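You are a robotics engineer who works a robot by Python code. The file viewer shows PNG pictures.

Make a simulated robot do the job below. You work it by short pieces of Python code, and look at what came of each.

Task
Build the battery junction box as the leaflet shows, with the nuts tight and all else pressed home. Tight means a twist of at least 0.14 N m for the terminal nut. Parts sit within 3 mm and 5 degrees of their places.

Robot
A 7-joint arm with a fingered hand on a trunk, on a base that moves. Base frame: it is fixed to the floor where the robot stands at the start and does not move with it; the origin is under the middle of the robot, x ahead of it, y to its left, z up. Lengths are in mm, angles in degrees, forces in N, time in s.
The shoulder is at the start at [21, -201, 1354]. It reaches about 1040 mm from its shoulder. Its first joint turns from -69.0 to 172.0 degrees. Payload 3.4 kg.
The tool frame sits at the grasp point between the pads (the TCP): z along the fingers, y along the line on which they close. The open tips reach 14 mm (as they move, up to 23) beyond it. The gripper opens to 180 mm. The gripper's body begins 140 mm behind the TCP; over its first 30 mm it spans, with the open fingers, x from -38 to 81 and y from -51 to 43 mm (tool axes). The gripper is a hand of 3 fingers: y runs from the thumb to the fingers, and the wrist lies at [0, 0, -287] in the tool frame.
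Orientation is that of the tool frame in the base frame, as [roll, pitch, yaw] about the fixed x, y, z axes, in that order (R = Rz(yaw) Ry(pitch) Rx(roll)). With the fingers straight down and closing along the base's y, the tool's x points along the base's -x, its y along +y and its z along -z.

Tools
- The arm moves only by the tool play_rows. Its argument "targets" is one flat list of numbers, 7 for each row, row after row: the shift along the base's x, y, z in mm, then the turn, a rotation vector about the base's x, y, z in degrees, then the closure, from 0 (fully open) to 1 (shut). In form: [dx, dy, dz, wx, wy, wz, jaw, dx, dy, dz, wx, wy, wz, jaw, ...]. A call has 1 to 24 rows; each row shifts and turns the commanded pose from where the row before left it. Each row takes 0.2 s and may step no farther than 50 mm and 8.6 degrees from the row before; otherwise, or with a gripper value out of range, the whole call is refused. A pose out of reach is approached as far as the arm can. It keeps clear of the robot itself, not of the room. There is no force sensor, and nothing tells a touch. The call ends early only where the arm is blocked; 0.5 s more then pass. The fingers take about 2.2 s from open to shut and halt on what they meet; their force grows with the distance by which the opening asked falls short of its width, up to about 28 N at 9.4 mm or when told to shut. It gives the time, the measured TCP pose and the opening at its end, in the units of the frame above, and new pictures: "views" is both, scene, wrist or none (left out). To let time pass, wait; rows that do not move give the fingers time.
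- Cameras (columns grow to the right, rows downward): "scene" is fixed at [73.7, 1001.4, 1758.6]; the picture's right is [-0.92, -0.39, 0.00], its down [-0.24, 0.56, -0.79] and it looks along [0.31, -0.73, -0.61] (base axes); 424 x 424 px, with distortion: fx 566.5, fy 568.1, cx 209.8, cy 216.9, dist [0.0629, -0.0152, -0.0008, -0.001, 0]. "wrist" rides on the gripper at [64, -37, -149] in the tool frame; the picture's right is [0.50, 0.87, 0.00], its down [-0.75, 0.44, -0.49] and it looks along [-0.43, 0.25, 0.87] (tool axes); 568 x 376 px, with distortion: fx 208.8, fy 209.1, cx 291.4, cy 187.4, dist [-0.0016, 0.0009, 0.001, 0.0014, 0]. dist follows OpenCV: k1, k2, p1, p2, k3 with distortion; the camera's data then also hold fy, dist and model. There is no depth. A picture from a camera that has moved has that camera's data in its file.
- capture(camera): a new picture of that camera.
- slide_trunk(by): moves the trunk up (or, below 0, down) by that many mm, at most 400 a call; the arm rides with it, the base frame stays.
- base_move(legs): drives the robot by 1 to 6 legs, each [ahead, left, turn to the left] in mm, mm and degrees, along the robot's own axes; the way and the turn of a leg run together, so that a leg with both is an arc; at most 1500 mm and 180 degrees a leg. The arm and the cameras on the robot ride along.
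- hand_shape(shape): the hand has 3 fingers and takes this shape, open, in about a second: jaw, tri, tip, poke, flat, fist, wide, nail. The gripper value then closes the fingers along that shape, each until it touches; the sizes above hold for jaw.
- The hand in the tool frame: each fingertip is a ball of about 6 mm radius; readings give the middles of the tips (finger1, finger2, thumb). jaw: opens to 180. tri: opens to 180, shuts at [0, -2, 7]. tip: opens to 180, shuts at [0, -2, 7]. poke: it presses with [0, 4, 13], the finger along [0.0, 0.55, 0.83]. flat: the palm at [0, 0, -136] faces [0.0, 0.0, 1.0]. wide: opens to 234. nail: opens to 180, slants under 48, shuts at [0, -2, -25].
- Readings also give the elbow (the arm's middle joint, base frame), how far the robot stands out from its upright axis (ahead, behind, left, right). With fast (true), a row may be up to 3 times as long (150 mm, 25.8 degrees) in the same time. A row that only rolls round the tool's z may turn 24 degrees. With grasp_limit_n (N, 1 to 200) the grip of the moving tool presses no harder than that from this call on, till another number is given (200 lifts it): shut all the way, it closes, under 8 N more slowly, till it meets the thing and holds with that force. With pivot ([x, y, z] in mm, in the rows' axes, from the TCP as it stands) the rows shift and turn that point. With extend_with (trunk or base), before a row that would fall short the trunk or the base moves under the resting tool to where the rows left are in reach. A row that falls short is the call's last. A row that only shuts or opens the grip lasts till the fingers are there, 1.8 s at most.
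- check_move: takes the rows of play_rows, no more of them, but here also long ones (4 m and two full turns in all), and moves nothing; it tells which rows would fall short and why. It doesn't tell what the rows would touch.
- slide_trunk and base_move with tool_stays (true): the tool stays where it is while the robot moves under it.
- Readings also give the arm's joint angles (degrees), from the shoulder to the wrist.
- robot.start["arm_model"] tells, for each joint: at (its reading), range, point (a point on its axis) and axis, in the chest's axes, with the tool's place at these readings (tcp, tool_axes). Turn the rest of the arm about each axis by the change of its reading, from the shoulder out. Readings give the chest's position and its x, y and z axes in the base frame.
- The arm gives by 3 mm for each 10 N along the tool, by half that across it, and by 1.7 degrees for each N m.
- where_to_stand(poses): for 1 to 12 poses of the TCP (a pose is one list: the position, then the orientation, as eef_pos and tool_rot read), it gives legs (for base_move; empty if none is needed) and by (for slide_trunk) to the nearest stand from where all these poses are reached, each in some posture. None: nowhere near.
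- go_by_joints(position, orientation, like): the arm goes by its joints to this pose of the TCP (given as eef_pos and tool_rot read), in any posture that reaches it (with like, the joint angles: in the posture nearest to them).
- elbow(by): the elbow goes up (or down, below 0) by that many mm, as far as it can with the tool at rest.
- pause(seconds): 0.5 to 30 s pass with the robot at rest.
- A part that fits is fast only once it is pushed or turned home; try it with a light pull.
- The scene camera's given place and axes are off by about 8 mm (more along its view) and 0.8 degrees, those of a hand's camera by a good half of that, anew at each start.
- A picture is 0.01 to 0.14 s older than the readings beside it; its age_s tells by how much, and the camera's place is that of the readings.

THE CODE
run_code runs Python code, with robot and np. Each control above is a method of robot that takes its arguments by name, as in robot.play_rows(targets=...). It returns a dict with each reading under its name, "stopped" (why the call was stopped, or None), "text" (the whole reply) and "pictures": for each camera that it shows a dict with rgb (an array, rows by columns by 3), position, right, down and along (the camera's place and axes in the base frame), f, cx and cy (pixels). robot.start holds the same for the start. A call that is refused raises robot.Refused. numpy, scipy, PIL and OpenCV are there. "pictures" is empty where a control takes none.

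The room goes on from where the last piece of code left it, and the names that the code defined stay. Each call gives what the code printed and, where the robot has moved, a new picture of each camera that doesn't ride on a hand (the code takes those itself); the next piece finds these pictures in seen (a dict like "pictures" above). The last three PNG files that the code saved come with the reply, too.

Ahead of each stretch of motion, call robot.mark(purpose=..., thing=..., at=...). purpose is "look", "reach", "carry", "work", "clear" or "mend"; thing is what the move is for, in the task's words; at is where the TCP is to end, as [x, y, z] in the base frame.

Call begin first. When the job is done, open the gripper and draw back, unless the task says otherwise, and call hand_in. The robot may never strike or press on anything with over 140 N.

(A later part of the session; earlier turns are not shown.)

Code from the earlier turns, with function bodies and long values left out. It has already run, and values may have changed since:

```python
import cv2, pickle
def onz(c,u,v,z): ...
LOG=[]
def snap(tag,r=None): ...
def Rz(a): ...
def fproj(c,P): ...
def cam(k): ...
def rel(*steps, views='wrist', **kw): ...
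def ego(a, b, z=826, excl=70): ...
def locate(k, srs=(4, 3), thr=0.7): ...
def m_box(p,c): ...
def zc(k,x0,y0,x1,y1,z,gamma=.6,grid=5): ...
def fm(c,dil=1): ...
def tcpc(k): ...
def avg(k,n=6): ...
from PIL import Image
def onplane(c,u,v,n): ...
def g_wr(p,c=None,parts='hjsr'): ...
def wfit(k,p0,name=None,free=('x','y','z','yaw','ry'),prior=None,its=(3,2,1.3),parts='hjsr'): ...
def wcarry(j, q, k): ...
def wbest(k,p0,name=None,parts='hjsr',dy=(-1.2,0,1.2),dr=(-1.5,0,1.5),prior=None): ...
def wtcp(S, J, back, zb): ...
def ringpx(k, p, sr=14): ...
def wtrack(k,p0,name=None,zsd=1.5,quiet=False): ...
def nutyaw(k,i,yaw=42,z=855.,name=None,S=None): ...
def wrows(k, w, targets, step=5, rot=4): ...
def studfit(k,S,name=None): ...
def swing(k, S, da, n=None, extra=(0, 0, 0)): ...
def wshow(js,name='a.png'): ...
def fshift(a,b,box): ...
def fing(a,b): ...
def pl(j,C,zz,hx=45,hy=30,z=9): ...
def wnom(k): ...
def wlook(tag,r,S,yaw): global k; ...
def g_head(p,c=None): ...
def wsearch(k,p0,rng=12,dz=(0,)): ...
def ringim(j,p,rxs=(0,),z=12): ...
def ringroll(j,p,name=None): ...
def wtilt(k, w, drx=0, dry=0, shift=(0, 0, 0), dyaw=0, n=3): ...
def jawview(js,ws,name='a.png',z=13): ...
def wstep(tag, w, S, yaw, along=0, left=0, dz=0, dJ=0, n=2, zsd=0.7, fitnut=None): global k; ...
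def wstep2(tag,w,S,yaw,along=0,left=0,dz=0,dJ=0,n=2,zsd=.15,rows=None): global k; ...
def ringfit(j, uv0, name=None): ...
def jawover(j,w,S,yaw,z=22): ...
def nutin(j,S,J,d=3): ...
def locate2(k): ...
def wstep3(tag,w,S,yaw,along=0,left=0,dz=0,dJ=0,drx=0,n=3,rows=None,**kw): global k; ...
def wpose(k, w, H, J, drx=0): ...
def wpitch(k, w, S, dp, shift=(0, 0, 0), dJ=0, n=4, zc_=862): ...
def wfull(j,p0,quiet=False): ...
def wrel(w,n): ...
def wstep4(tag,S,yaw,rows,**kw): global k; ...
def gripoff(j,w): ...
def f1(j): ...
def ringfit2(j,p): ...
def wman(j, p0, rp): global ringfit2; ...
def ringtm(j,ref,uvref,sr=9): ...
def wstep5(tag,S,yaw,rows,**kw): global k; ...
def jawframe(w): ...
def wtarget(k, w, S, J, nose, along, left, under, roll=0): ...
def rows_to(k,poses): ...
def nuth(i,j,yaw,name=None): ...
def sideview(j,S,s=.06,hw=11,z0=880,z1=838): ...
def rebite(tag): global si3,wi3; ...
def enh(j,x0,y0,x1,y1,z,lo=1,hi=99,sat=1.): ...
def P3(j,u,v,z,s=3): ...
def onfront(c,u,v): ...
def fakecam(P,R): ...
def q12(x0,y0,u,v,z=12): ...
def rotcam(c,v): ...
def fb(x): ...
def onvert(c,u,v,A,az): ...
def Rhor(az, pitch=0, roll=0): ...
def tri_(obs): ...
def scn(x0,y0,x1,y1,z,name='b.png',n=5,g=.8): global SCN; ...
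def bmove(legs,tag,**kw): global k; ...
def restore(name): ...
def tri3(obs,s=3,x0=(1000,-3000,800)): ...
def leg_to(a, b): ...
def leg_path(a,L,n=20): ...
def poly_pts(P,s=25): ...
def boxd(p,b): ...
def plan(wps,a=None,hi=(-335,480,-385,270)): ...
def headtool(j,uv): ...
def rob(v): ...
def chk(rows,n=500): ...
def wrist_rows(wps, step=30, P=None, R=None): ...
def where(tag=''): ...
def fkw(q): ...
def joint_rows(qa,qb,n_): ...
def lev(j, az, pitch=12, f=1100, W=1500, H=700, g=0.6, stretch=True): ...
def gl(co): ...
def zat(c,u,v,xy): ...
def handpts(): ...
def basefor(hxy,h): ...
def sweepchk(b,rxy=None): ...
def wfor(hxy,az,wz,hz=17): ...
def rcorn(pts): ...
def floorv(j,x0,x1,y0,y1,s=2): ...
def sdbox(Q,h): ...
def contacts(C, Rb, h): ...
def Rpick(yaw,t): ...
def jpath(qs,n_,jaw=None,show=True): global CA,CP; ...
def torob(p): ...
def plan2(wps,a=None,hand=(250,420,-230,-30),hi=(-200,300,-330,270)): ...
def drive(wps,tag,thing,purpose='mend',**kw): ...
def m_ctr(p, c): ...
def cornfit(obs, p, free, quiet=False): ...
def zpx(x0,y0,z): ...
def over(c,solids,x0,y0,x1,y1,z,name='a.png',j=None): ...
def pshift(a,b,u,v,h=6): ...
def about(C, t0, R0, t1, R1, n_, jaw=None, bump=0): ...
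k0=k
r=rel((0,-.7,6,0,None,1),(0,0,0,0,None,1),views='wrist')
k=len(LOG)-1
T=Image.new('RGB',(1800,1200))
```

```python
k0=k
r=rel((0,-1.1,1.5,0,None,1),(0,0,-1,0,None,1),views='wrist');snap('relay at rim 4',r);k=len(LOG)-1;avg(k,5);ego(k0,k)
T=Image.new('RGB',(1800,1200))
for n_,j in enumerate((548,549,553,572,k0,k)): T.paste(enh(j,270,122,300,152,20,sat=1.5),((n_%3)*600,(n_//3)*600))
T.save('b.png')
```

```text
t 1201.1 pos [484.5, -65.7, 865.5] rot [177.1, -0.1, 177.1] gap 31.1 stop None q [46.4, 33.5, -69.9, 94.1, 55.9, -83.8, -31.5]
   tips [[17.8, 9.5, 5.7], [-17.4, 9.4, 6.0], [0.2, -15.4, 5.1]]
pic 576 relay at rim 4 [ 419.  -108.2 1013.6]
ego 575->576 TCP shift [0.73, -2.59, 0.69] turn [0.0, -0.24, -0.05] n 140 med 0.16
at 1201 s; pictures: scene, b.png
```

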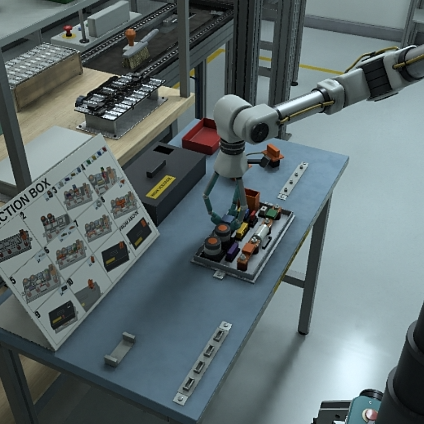

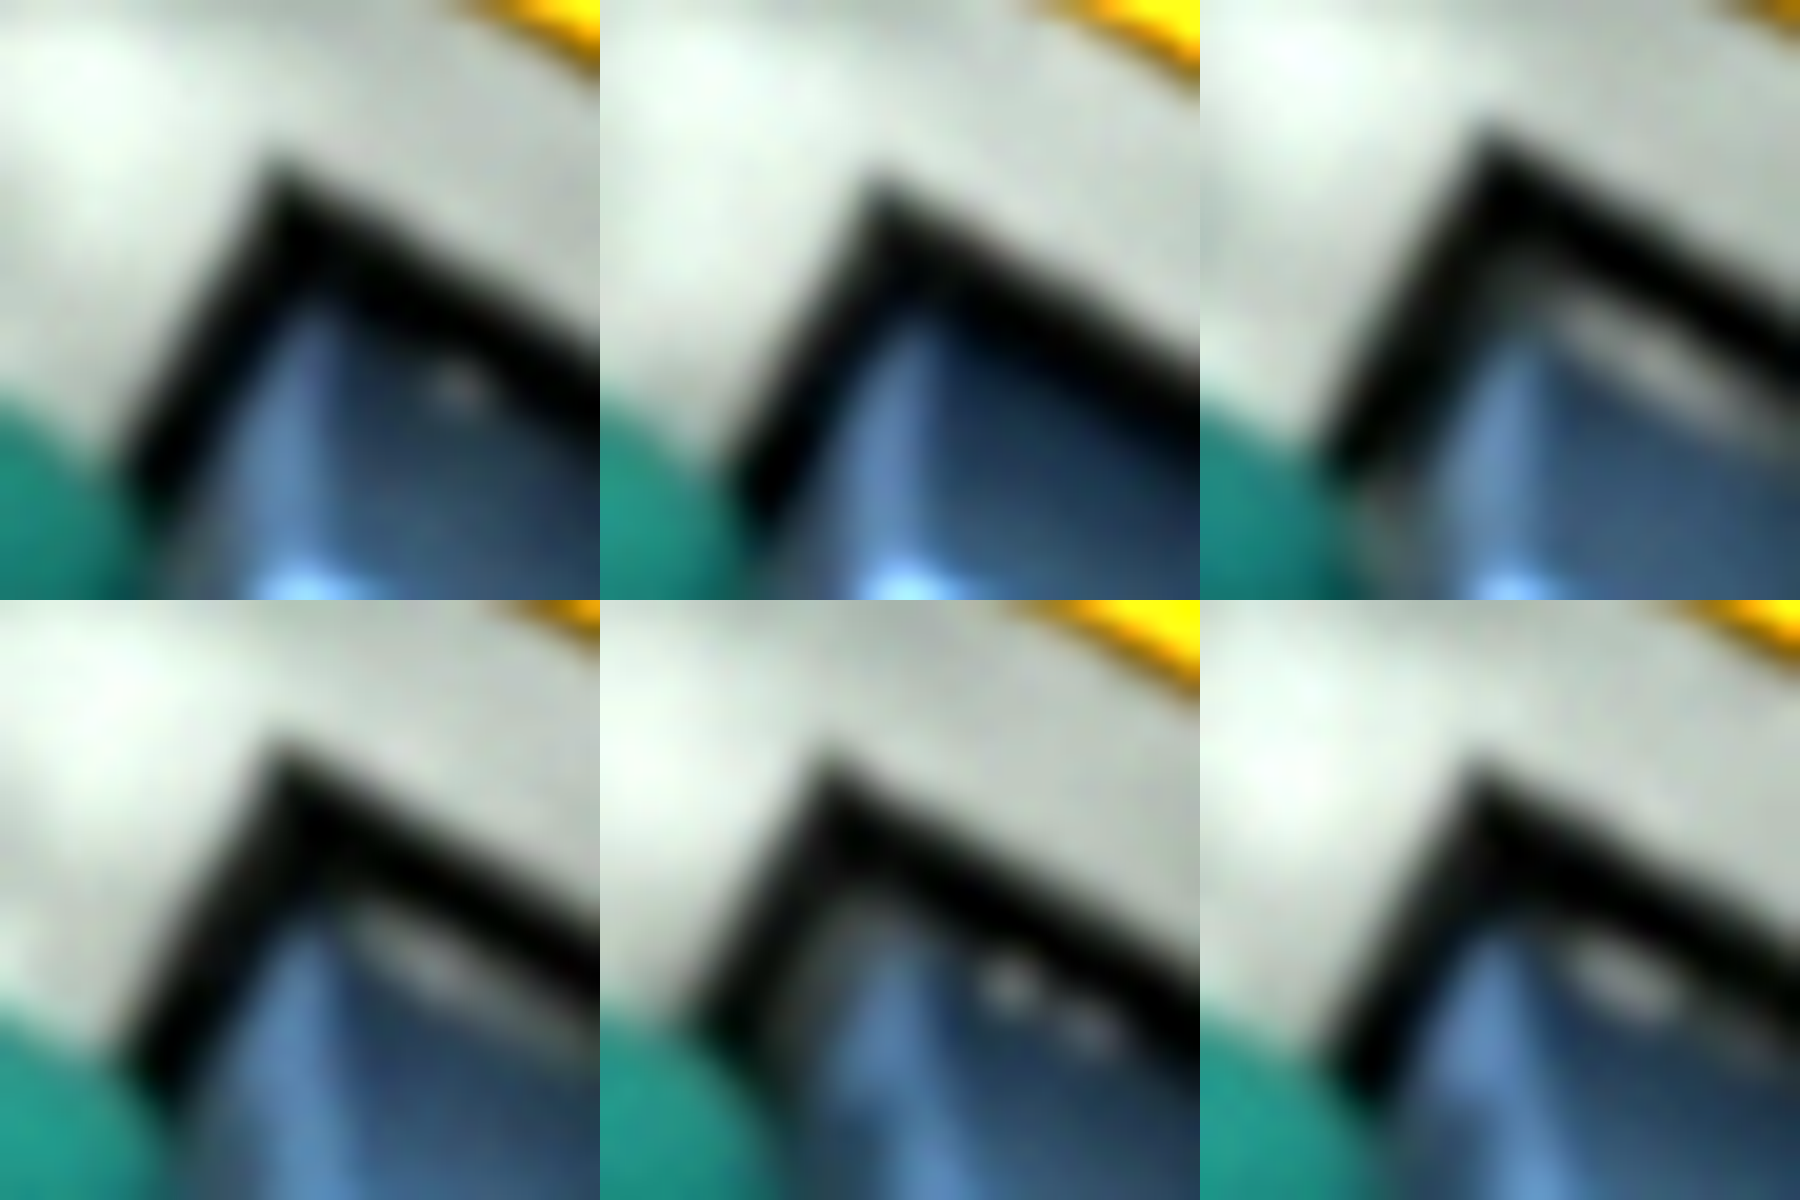

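```python
k0=k
r=rel((-.3,.5,-2.2,0,None,1),(0,1.0,-.5,0,None,1),(0,.7,-.8,0,None,1),(0,0,-1.5,0,None,1),views='wrist');snap('relay entering 4',r);k=len(LOG)-1;avg(k,5);ego(k0,k)
print('relay top corner',pshift(k0,k,288,154,4),'right corner',pshift(k0,k,318,170,4),'pocket corner',pshift(k0,k,284,131,4))
T=Image.new('RGB',(1920,1080));T.paste(enh(k0,255,115,335,205,12),(0,0));T.paste(enh(k,255,115,335,205,12),(960,0));T.save('a.png')
```

```text
t 1202.2 pos [483.0, -63.9, 862.9] rot [177.1, 0.0, 177.1] gap 31.0 stop None q [46.2, 33.2, -70.1, 93.8, 55.5, -83.5, -31.4]
   tips [[17.8, 9.5, 5.7], [-17.4, 9.4, 6.0], [0.2, -15.4, 5.1]]
pic 577 relay entering 4 [ 418.1 -105.8 1011.1]
ego 576->577 TCP shift [-0.35, 2.23, -3.88] turn [-0.11, 0.03, -0.01] n 143 med 0.14
relay top corner [0.2 0.7] right corner [0.1 0.3] pocket corner [-2.   0.5]
at 1202 s; pictures: scene, a.png
```

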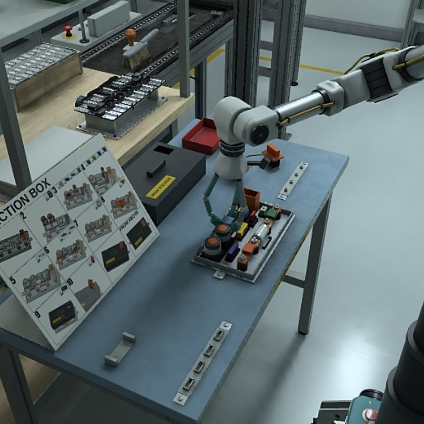

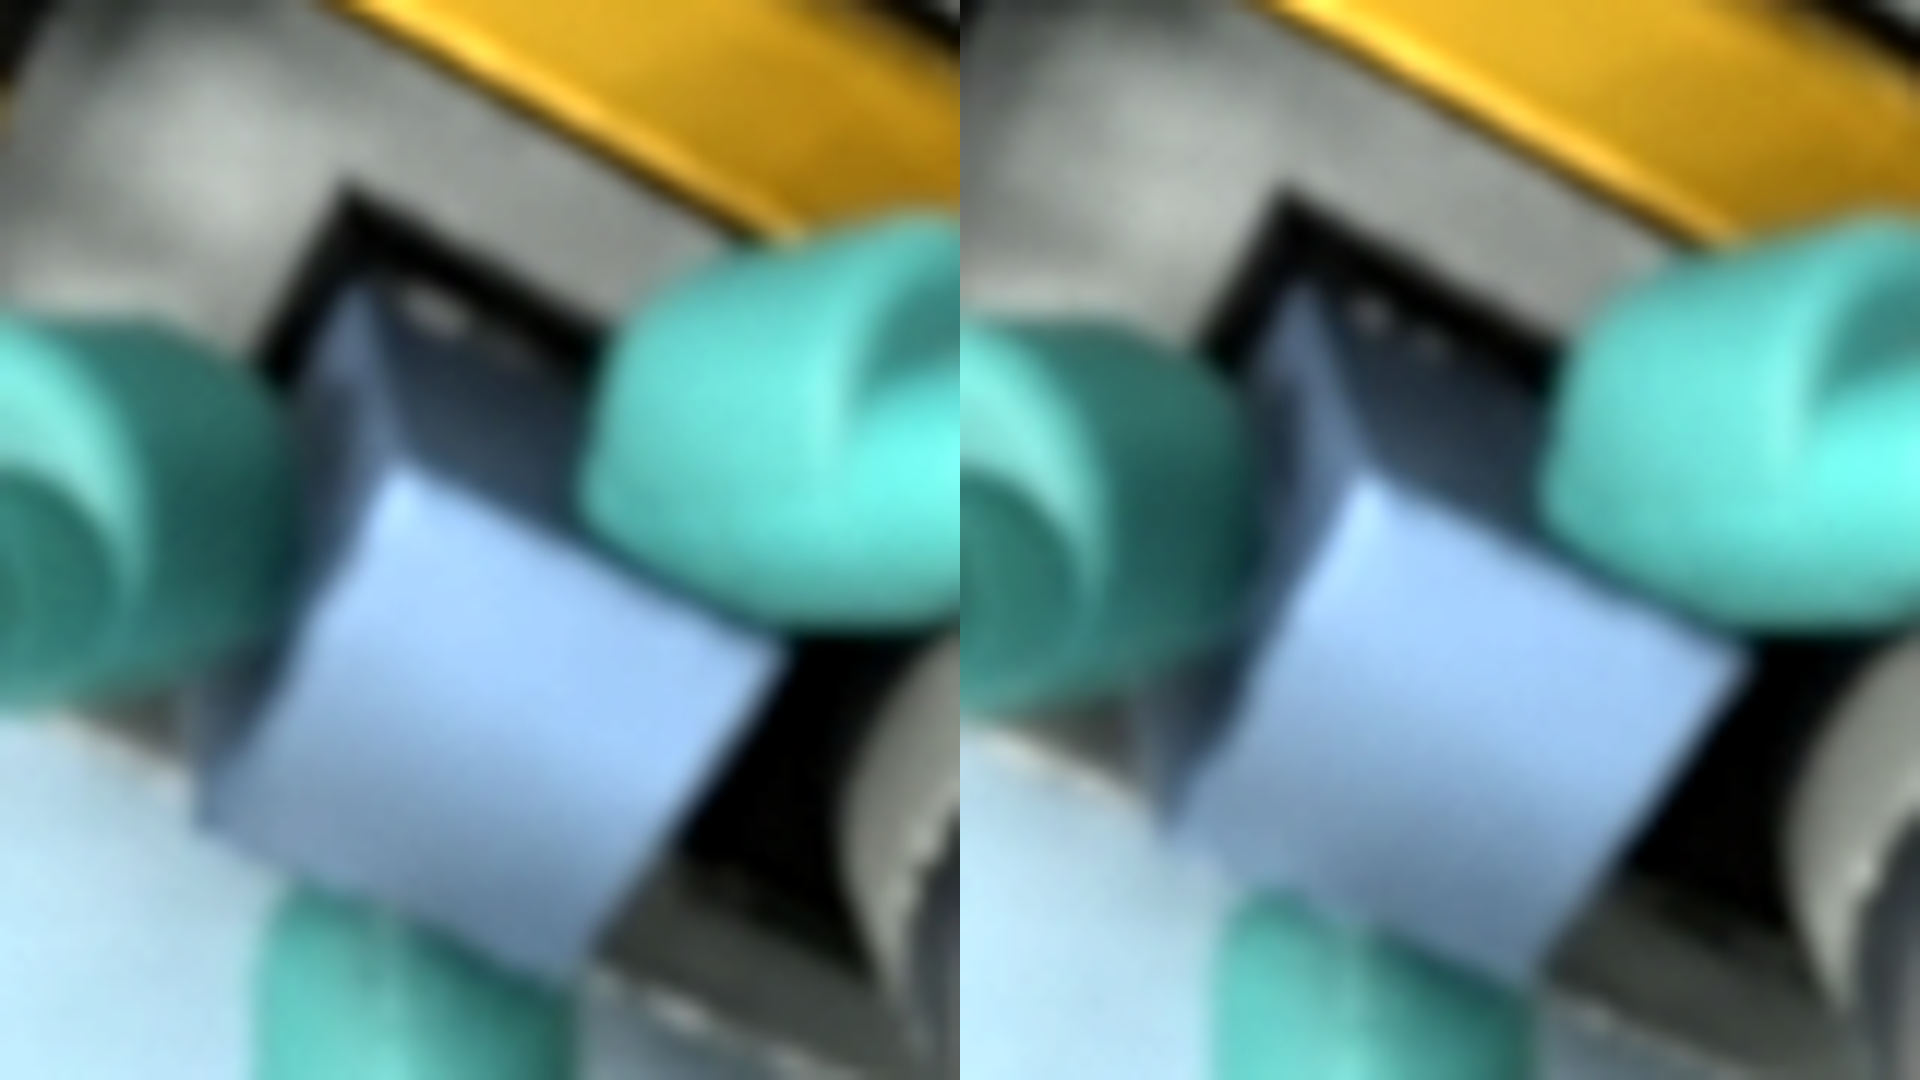

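```python
k0=k
r=rel((-.2,-.5,3.5,0,None,1),(-.8,-.6,2.5,0,None,1),(0,0,-1,0,None,1),views='wrist');snap('relay at rim 5',r);k=len(LOG)-1;avg(k,5);ego(k0,k);ego(572,k)
T=Image.new('RGB',(1800,1200))
for n_,j in enumerate((548,549,554,576,k0,k)): T.paste(enh(j,270,122,300,152,20,sat=1.5),((n_%3)*600,(n_//3)*600))
T.save('b.png');enh(k,255,115,335,205,12).save('a.png')
```

```text
t 1203.2 pos [481.9, -64.9, 867.2] rot [177.1, -0.1, 177.1] gap 30.4 stop None q [46.3, 33.6, -69.9, 94.6, 55.8, -84.0, -31.2]
   tips [[18.2, 11.0, 6.7], [-17.4, 9.4, 6.0], [0.2, -15.4, 5.1]]
pic 578 relay at rim 5 [ 415.9 -105.7 1014. ]
ego 577->578 TCP shift [-1.59, -0.54, 5.35] turn [0.14, 0.0, 0.05] n 134 med 0.16
ego 572->578 TCP shift [-2.46, 1.89, -0.91] turn [0.05, -0.08, 0.05] n 137 med 0.21
at 1203 s; pictures: scene, b.png, a.png
```

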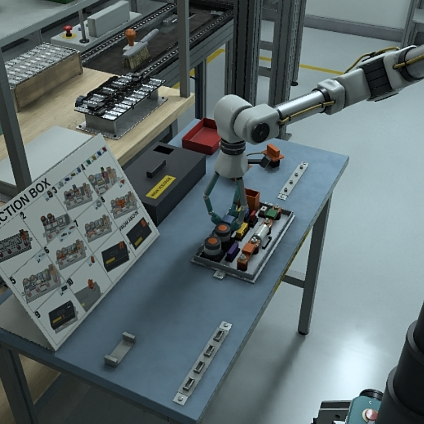

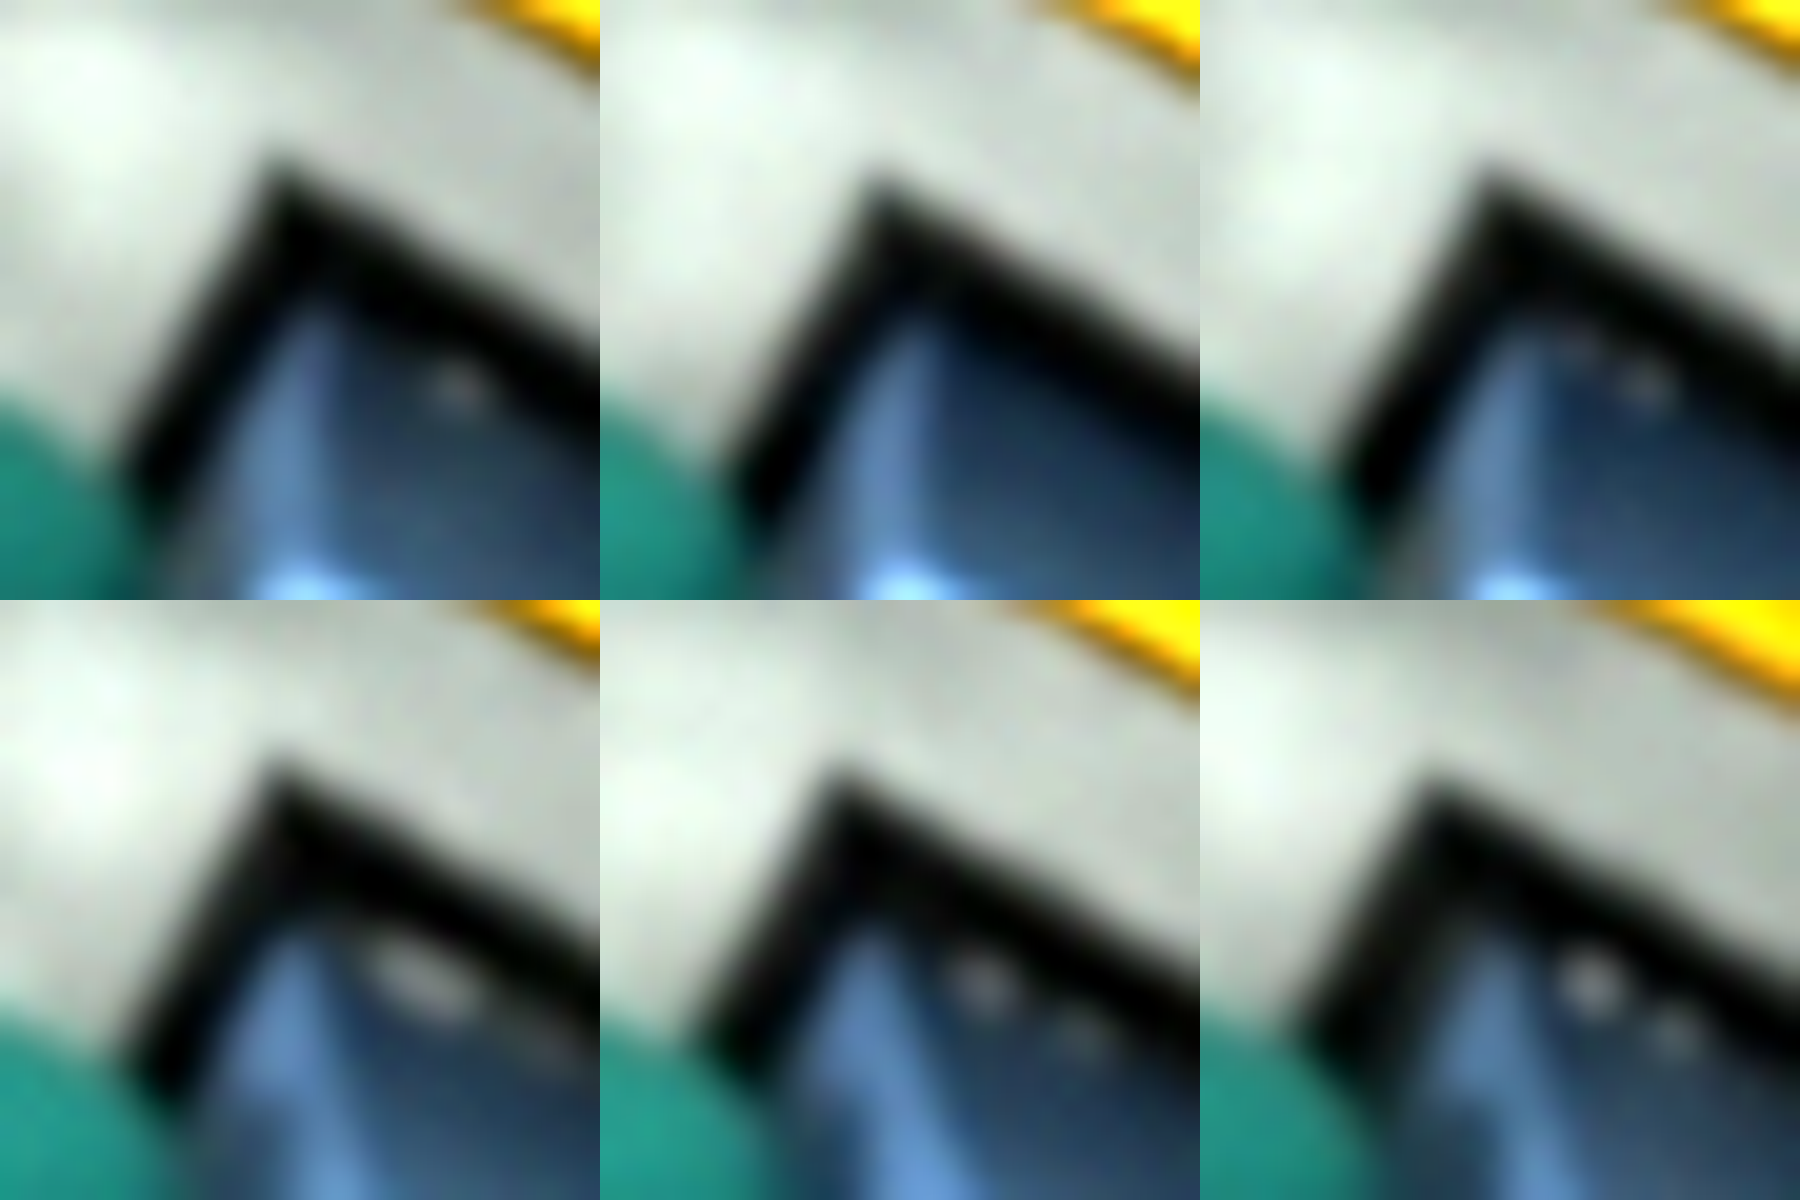

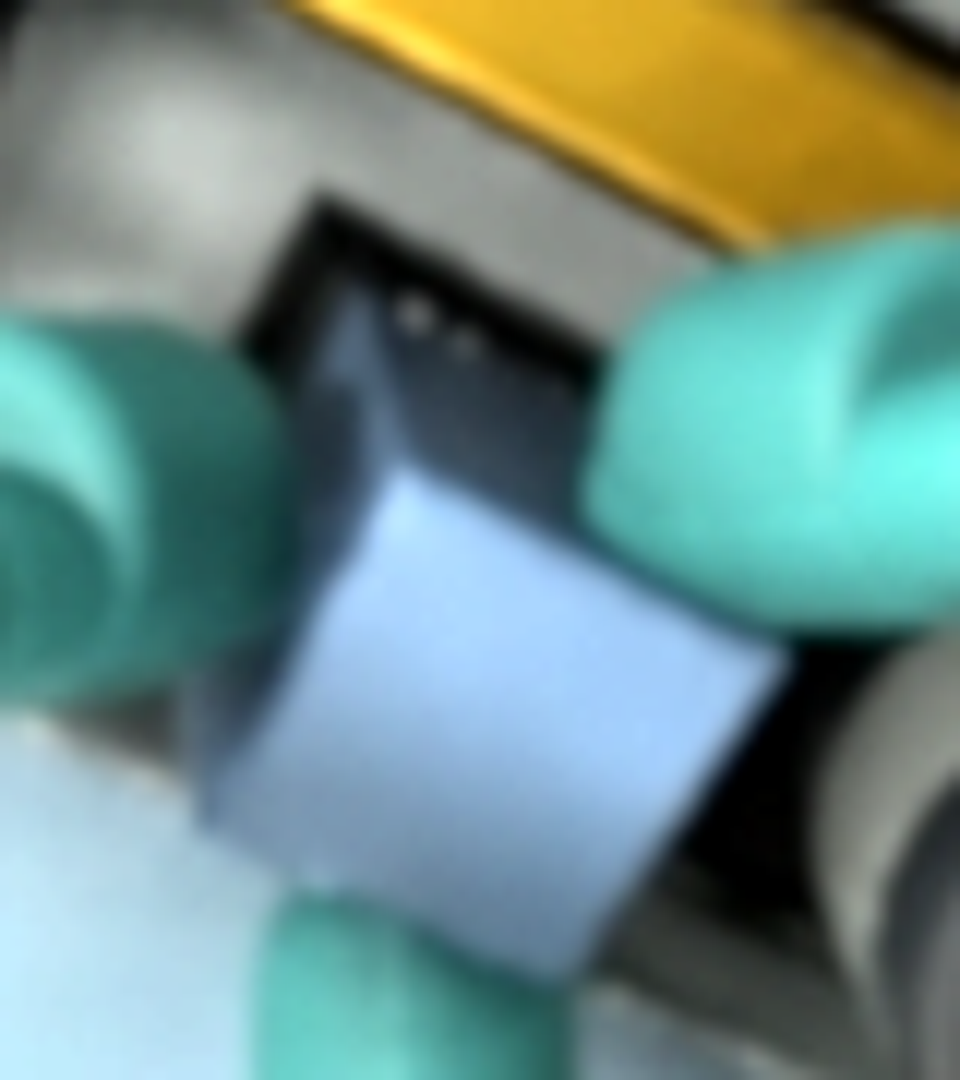

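```python
k0=k
r=rel((0,-.55,-1,0,None,1),(0,0,-2.5,0,None,1),(0,0,-3,0,None,1),views='wrist');snap('relay entering 5',r);k=len(LOG)-1;avg(k,5);ego(k0,k)
print('relay top corner',pshift(k0,k,288,154,4),'right corner',pshift(k0,k,318,170,4),'pocket corner',pshift(k0,k,284,131,4))
T=Image.new('RGB',(1920,1080));T.paste(enh(k0,255,115,335,205,12),(0,0));T.paste(enh(k,255,115,335,205,12),(960,0));T.save('a.png')
```

```text
t 1204.3 pos [482.1, -65.0, 861.7] rot [176.9, -0.1, 177.1] gap 30.0 stop None q [46.1, 33.4, -70.0, 93.9, 55.5, -83.3, -31.6]
   tips [[17.8, 10.0, 7.0], [-18.9, 10.4, 6.1], [0.2, -15.4, 5.1]]
pic 579 relay entering 5 [ 416.4 -106.5 1008.7]
ego 578->579 TCP shift [0.94, -1.03, -6.19] turn [-0.07, 0.11, -0.03] n 146 med 0.22
relay top corner [0.4 1.5] right corner [0.5 0.7] pocket corner [1.1 1.1]
at 1204 s; pictures: scene, a.png
```

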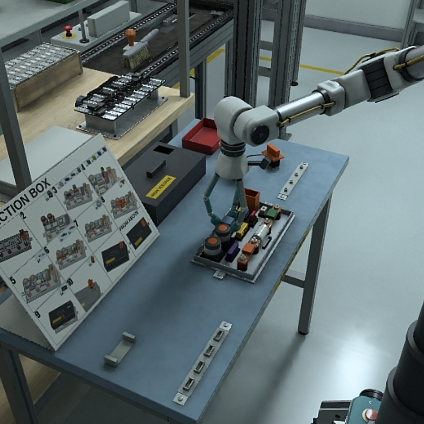

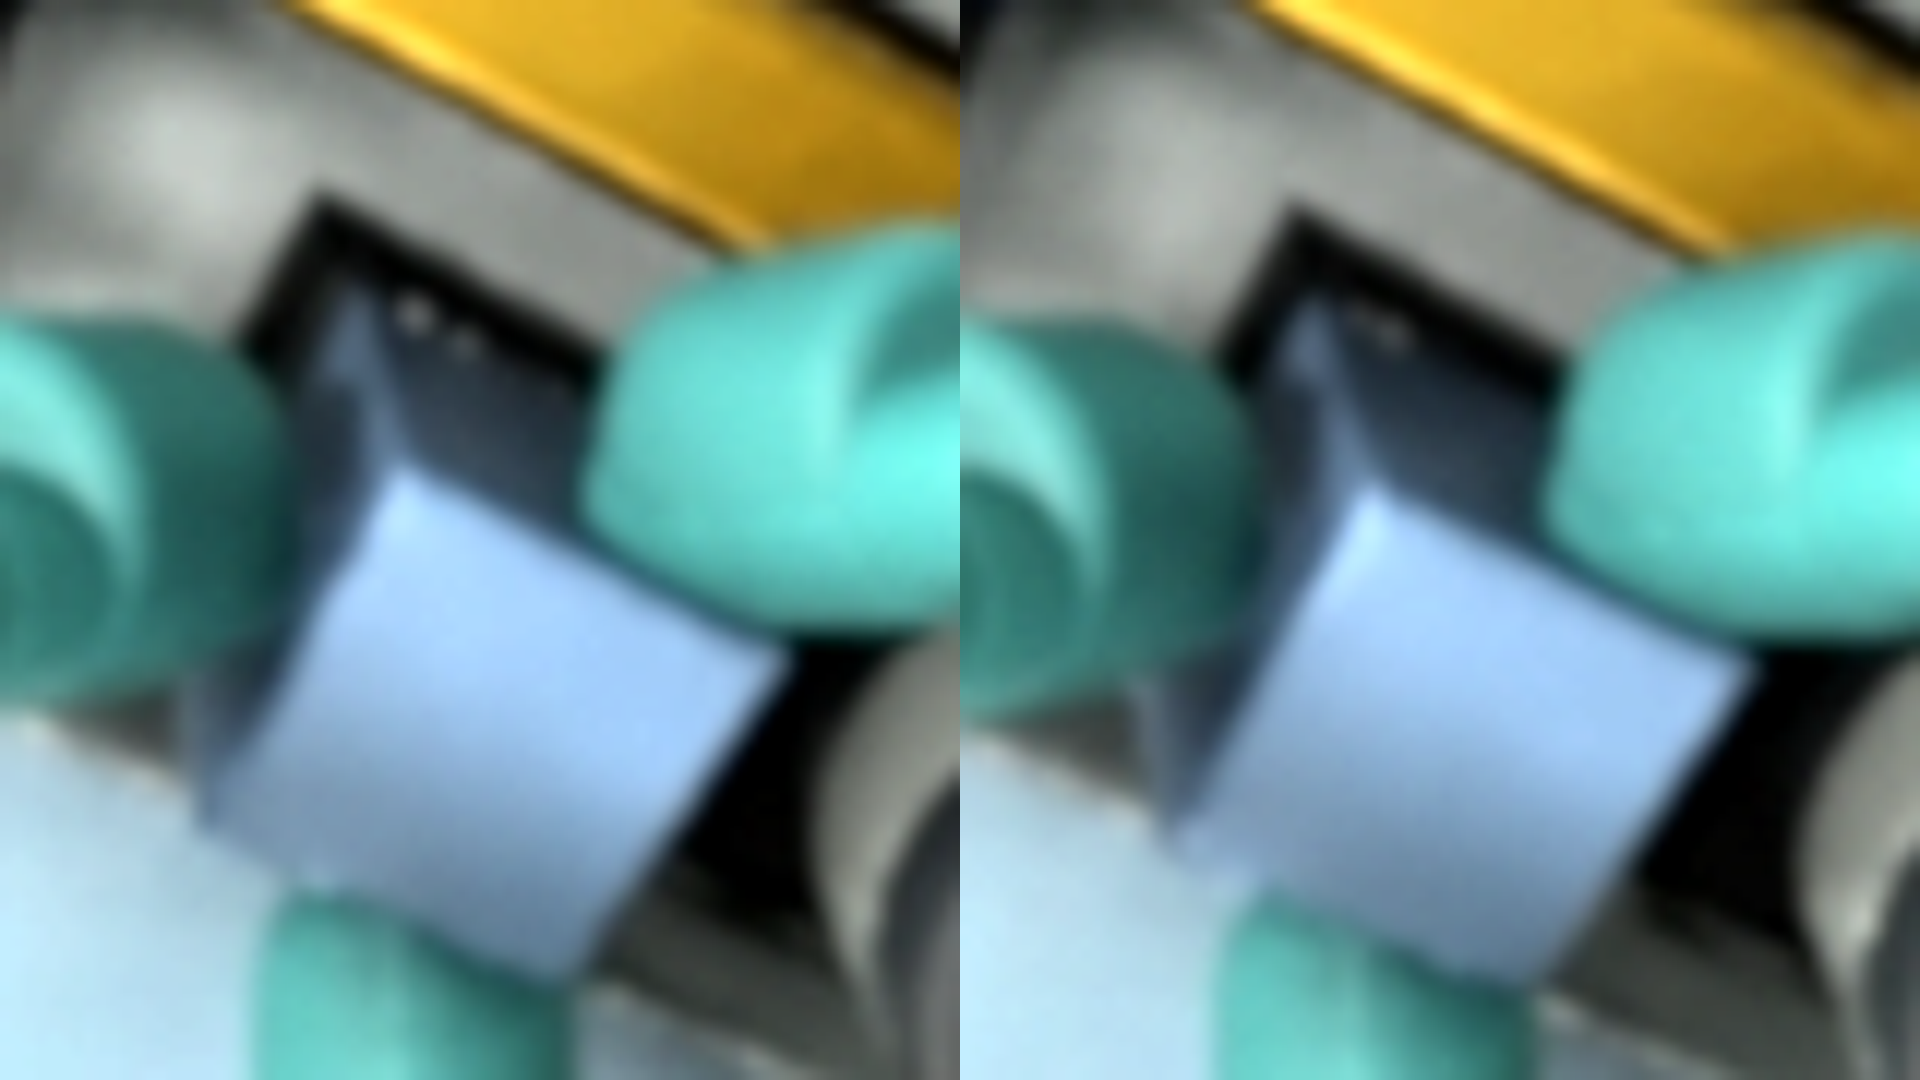

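```python
Z=zpx(255,115,12);S5=((1,1,1),(1,-1,1),(-1,-1,1),(-1,1,1),(1,1,0))
CS={548:((357,425),(752,640),(515,975),(150,782),(372,262)),572:((388,455),(783,645),(548,985),(180,805),(367,281)),578:((402,468),(797,655),(560,990),(195,825),(358,283)),579:((408,487),(803,665),(570,995),(205,848),(358,297))}
for j,pts in CS.items():
    locate2(j);c_=fm(cam(j));P,R=tcpc(j);O_=P+R@[-1,2,32];rh=dict(x=O_[0],y=O_[1],z=O_[2],yaw=177.3,rx=0,ry=0,a=28.3,b=28.3,h=32)
    print(j,'z %.1f'%O_[2],end=' ');q_=cornfit([(c_,s,Z(*p)) for s,p in zip(S5,pts)],rh,['x','y','yaw','rx','ry'])
    ex=cv2.convexHull(fproj(c_,m_box(dict(q_,a=30,b=30),c_)[0]['V']).astype('f4'))[:,0]
    print('   pocket corner',onz(c_,*Z(*{548:(347,178),572:(347,163),578:(322,182),579:(335,198)}[j]),825.3).round(1),'-> centre',(onz(c_,*Z(*{548:(347,178),572:(347,163),578:(322,182),579:(335,198)}[j]),825.3)+Rz(-2.7)@[17.3,17.3,0]).round(1))
zc(k,200,80,400,240,8,.6,0).save('a.png')
```

```text
548 z 834.7 {'x': 483.75, 'y': -61.71, 'yaw': 177.07, 'rx': -0.32, 'ry': -1.1} res 0.76
   pocket corner [466.4 -78.6 825.3] -> centre [484.5 -62.2 825.3]
572 z 835.5 {'x': 485.75, 'y': -61.7, 'yaw': 177.36, 'rx': 0.41, 'ry': 0.14} res 0.67
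   pocket corner [466.4 -78.9 825.3] -> centre [484.5 -62.4 825.3]
578 z 835.0 {'x': 483.93, 'y': -60.61, 'yaw': 177.4, 'rx': 3.46, 'ry': 0.17} res 0.78
   pocket corner [466.2 -78.5 825.3] -> centre [484.3 -62.  825.3]
579 z 830.1 {'x': 485.3, 'y': -60.7, 'yaw': 178.22, 'rx': 4.42, 'ry': -0.01} res 0.81
   pocket corner [466.4 -78.4 825.3] -> centre [484.5 -61.9 825.3]
at 1204 s; pictures: a.png
```

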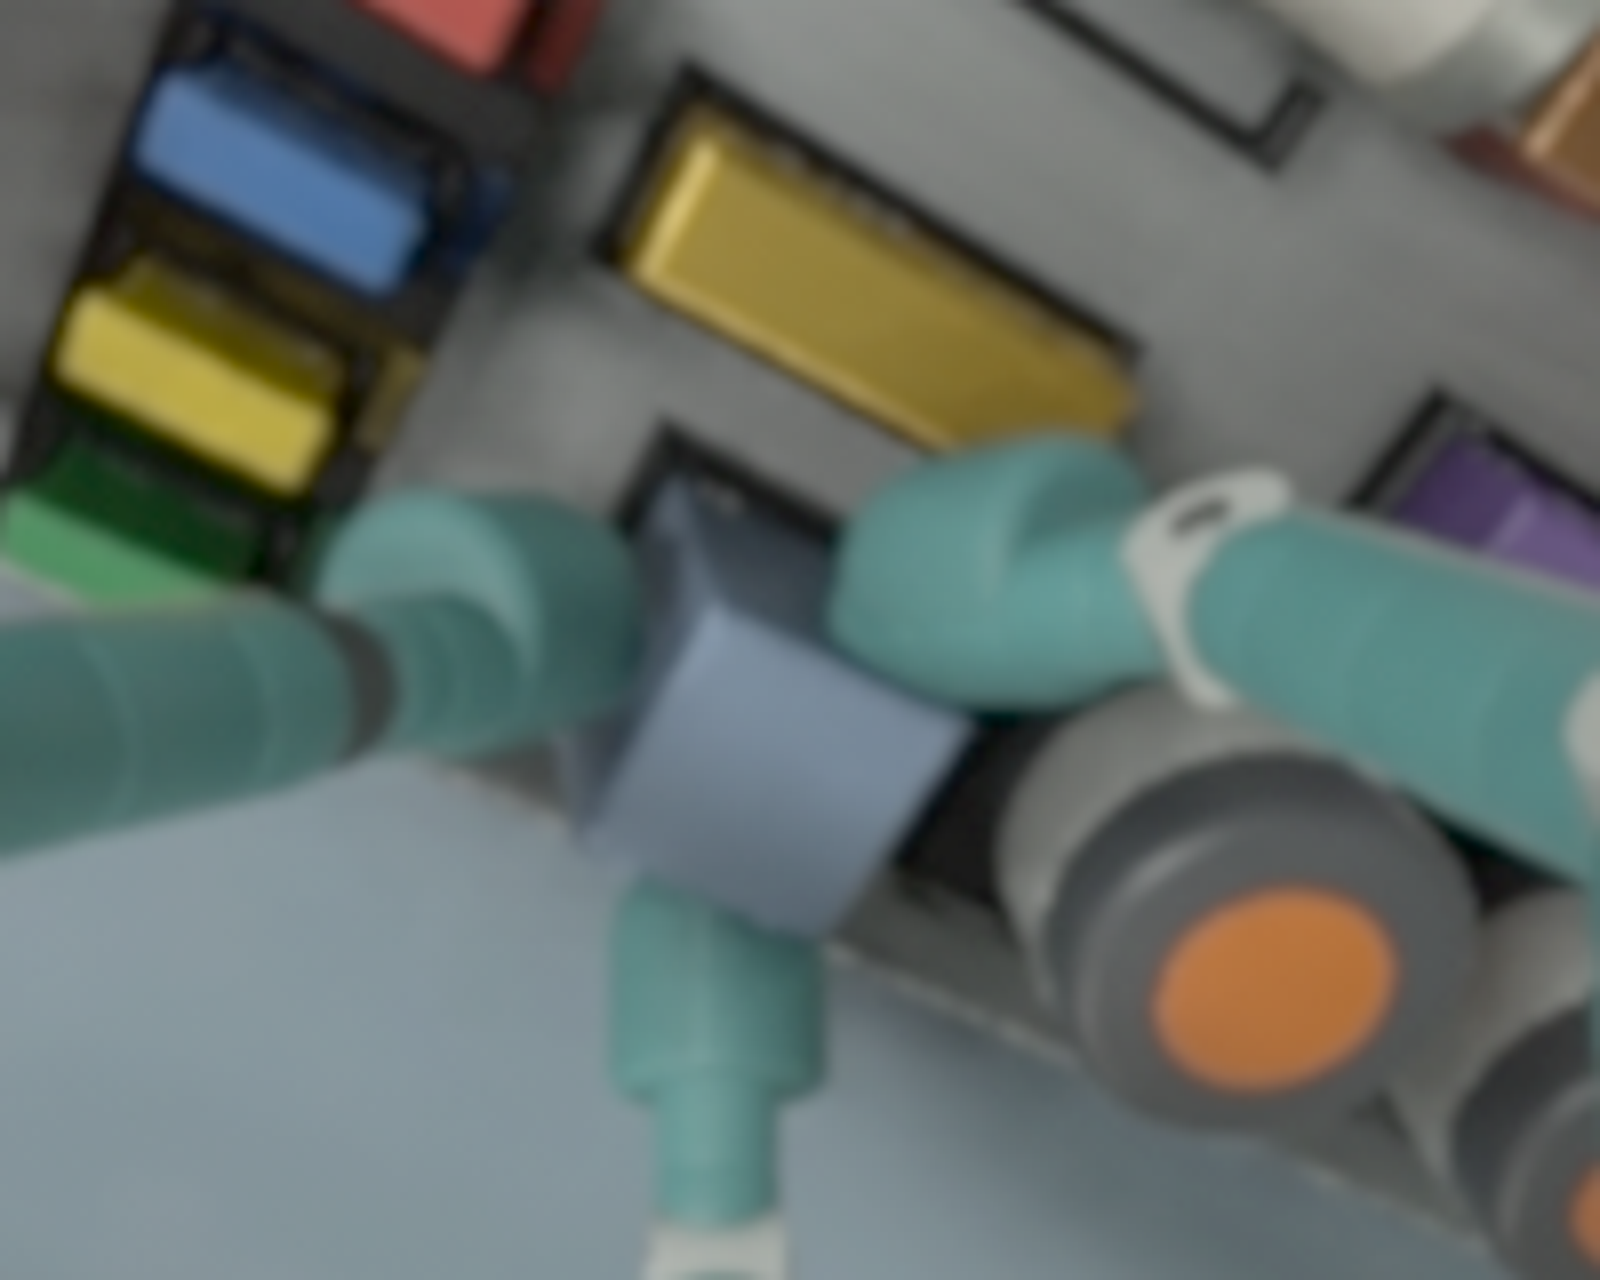

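```python
k0=k
r=rel((0,.6,3.2,0,None,1),(0,1.1,0,0,None,1),(0,0,0,0,None,1),(0,0,-2.5,0,None,1),(0,0,-2,0,None,1),views='wrist');snap('relay entering 6',r);k=len(LOG)-1;avg(k,5);ego(k0,k)
print('relay top corner',pshift(k0,k,288,155,4),'right corner',pshift(k0,k,318,170,4),'pocket corner',pshift(k0,k,284,131,4))
T=Image.new('RGB',(1920,1080));T.paste(enh(k0,255,115,335,205,12),(0,0));T.paste(enh(k,255,115,335,205,12),(960,0));T.save('a.png')
```

```text
t 1205.6 pos [481.7, -63.0, 860.9] rot [177.0, -0.1, 177.1] gap 30.0 stop None q [46.0, 33.2, -70.0, 93.7, 55.3, -83.3, -31.4]
   tips [[17.8, 10.0, 7.0], [-18.9, 10.4, 6.1], [0.2, -15.4, 5.1]]
pic 580 relay entering 6 [ 417.5 -105.4 1007.8]
ego 579->580 TCP shift [0.02, 1.6, -0.63] turn [-0.04, -0.02, -0.01] n 146 med 0.15
relay top corner [0.  0.6] right corner [-0.2 -0.1] pocket corner [-1.3 -0.5]
at 1206 s; pictures: scene, a.png
```

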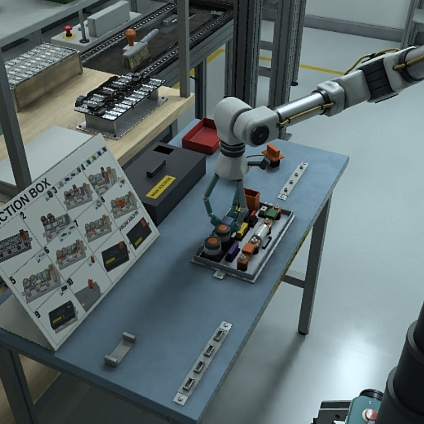

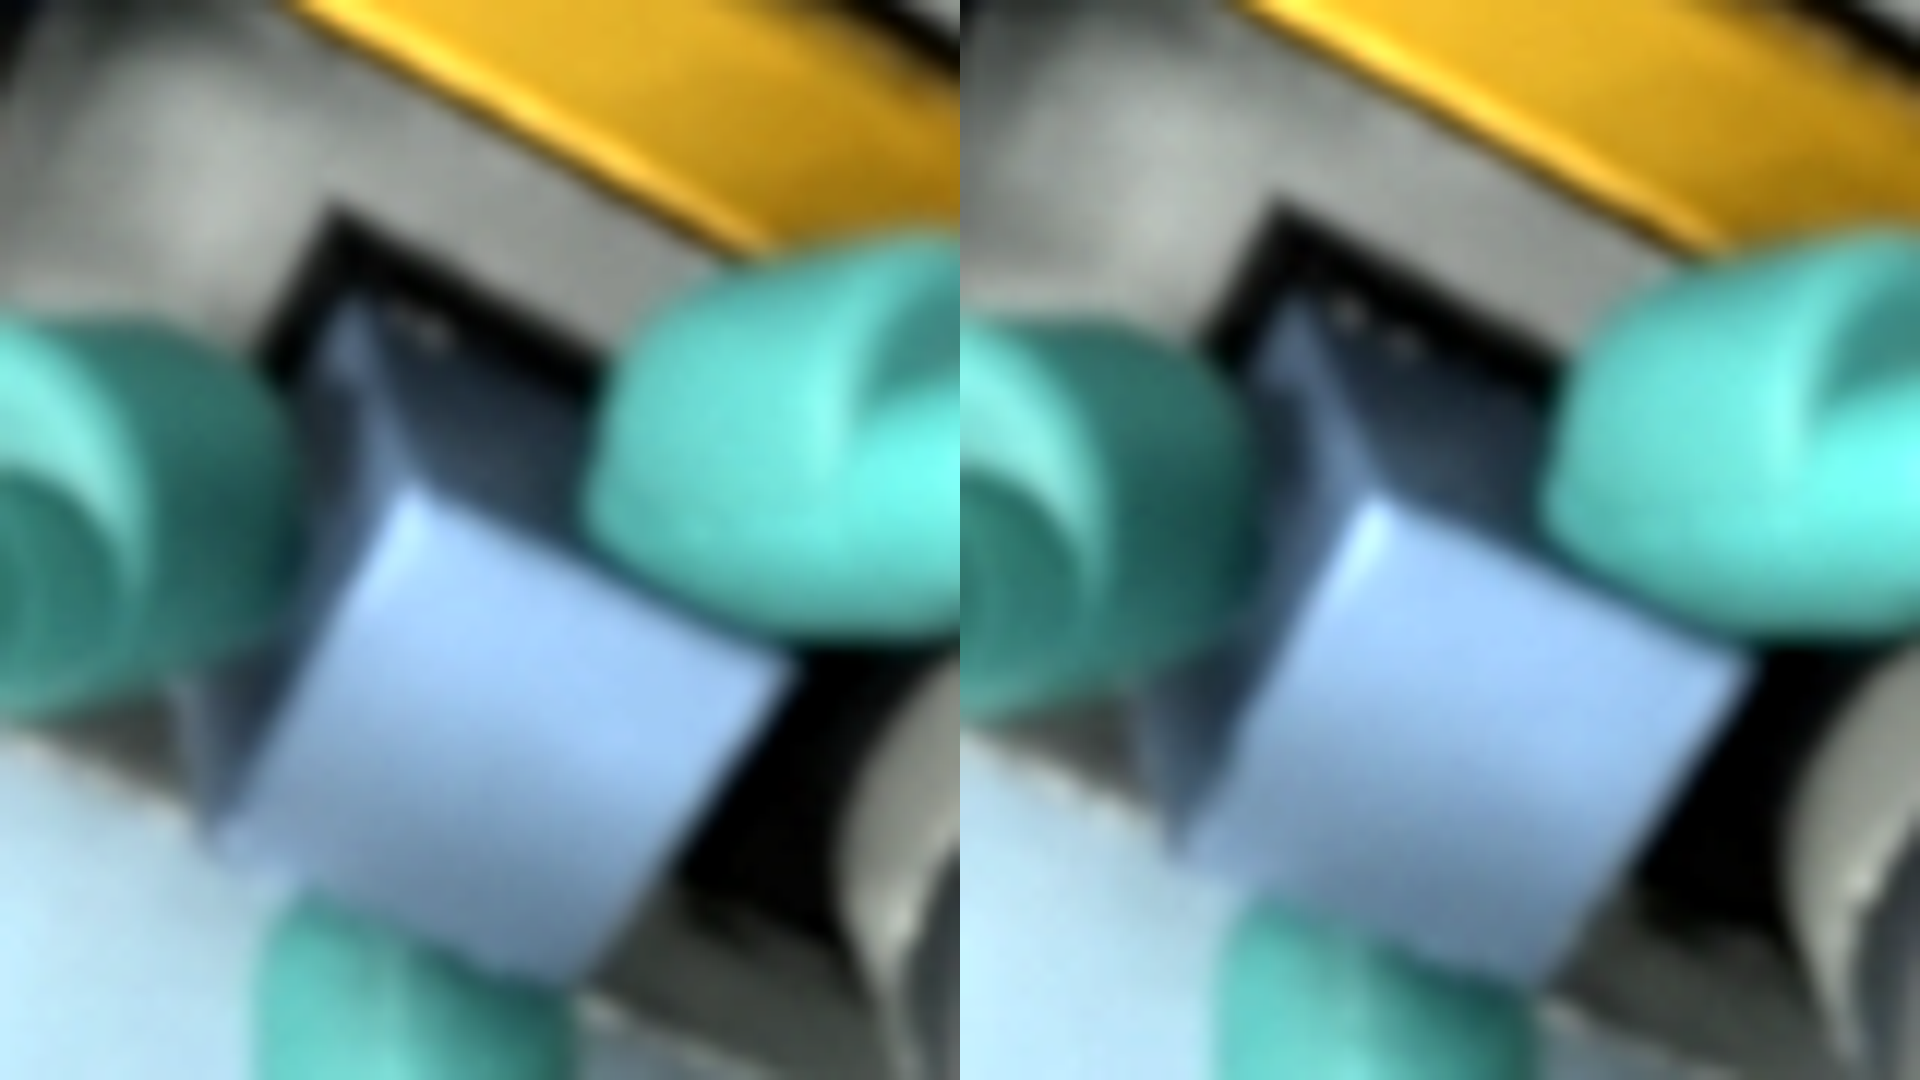

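```python
k0=k
r=rel((0,0,4.5,0,None,1),(-1.4,0,0,0,None,1),(0,0,0,0,None,1),views='wrist');snap('relay unloaded 2',r);k=len(LOG)-1;avg(k,5);ego(k0,k)
print('relay top corner',pshift(k0,k,288,155,4),'right corner',pshift(k0,k,318,170,4),'pocket corner',pshift(k0,k,284,131,4))
T=Image.new('RGB',(1920,1080));T.paste(enh(k0,255,115,335,205,12),(0,0));T.paste(enh(k,255,115,335,205,12),(960,0));T.save('a.png')
T=Image.new('RGB',(1800,1200))
for n_,j in enumerate((548,554,555,578,k0,k)): T.paste(enh(j,270,122,300,152,20,sat=1.5),((n_%3)*600,(n_//3)*600))
T.save('b.png')
```

```text
t 1206.3 pos [480.4, -65.7, 863.4] rot [177.0, -0.1, 177.1] gap 29.7 stop None q [46.0, 33.4, -70.0, 94.3, 55.3, -83.6, -31.1]
   tips [[17.8, 10.0, 7.0], [-18.9, 10.4, 6.1], [0.2, -15.4, 5.1]]
pic 581 relay unloaded 2 [ 415.8 -105.2 1010.1]
ego 580->581 TCP shift [-1.44, 0.31, 1.76] turn [0.04, -0.13, 0.03] n 137 med 0.12
relay top corner [-0.3 -0.4] right corner [-0.5 -0.2] pocket corner [-0.8  0.6]
at 1206 s; pictures: scene, a.png, b.png
```

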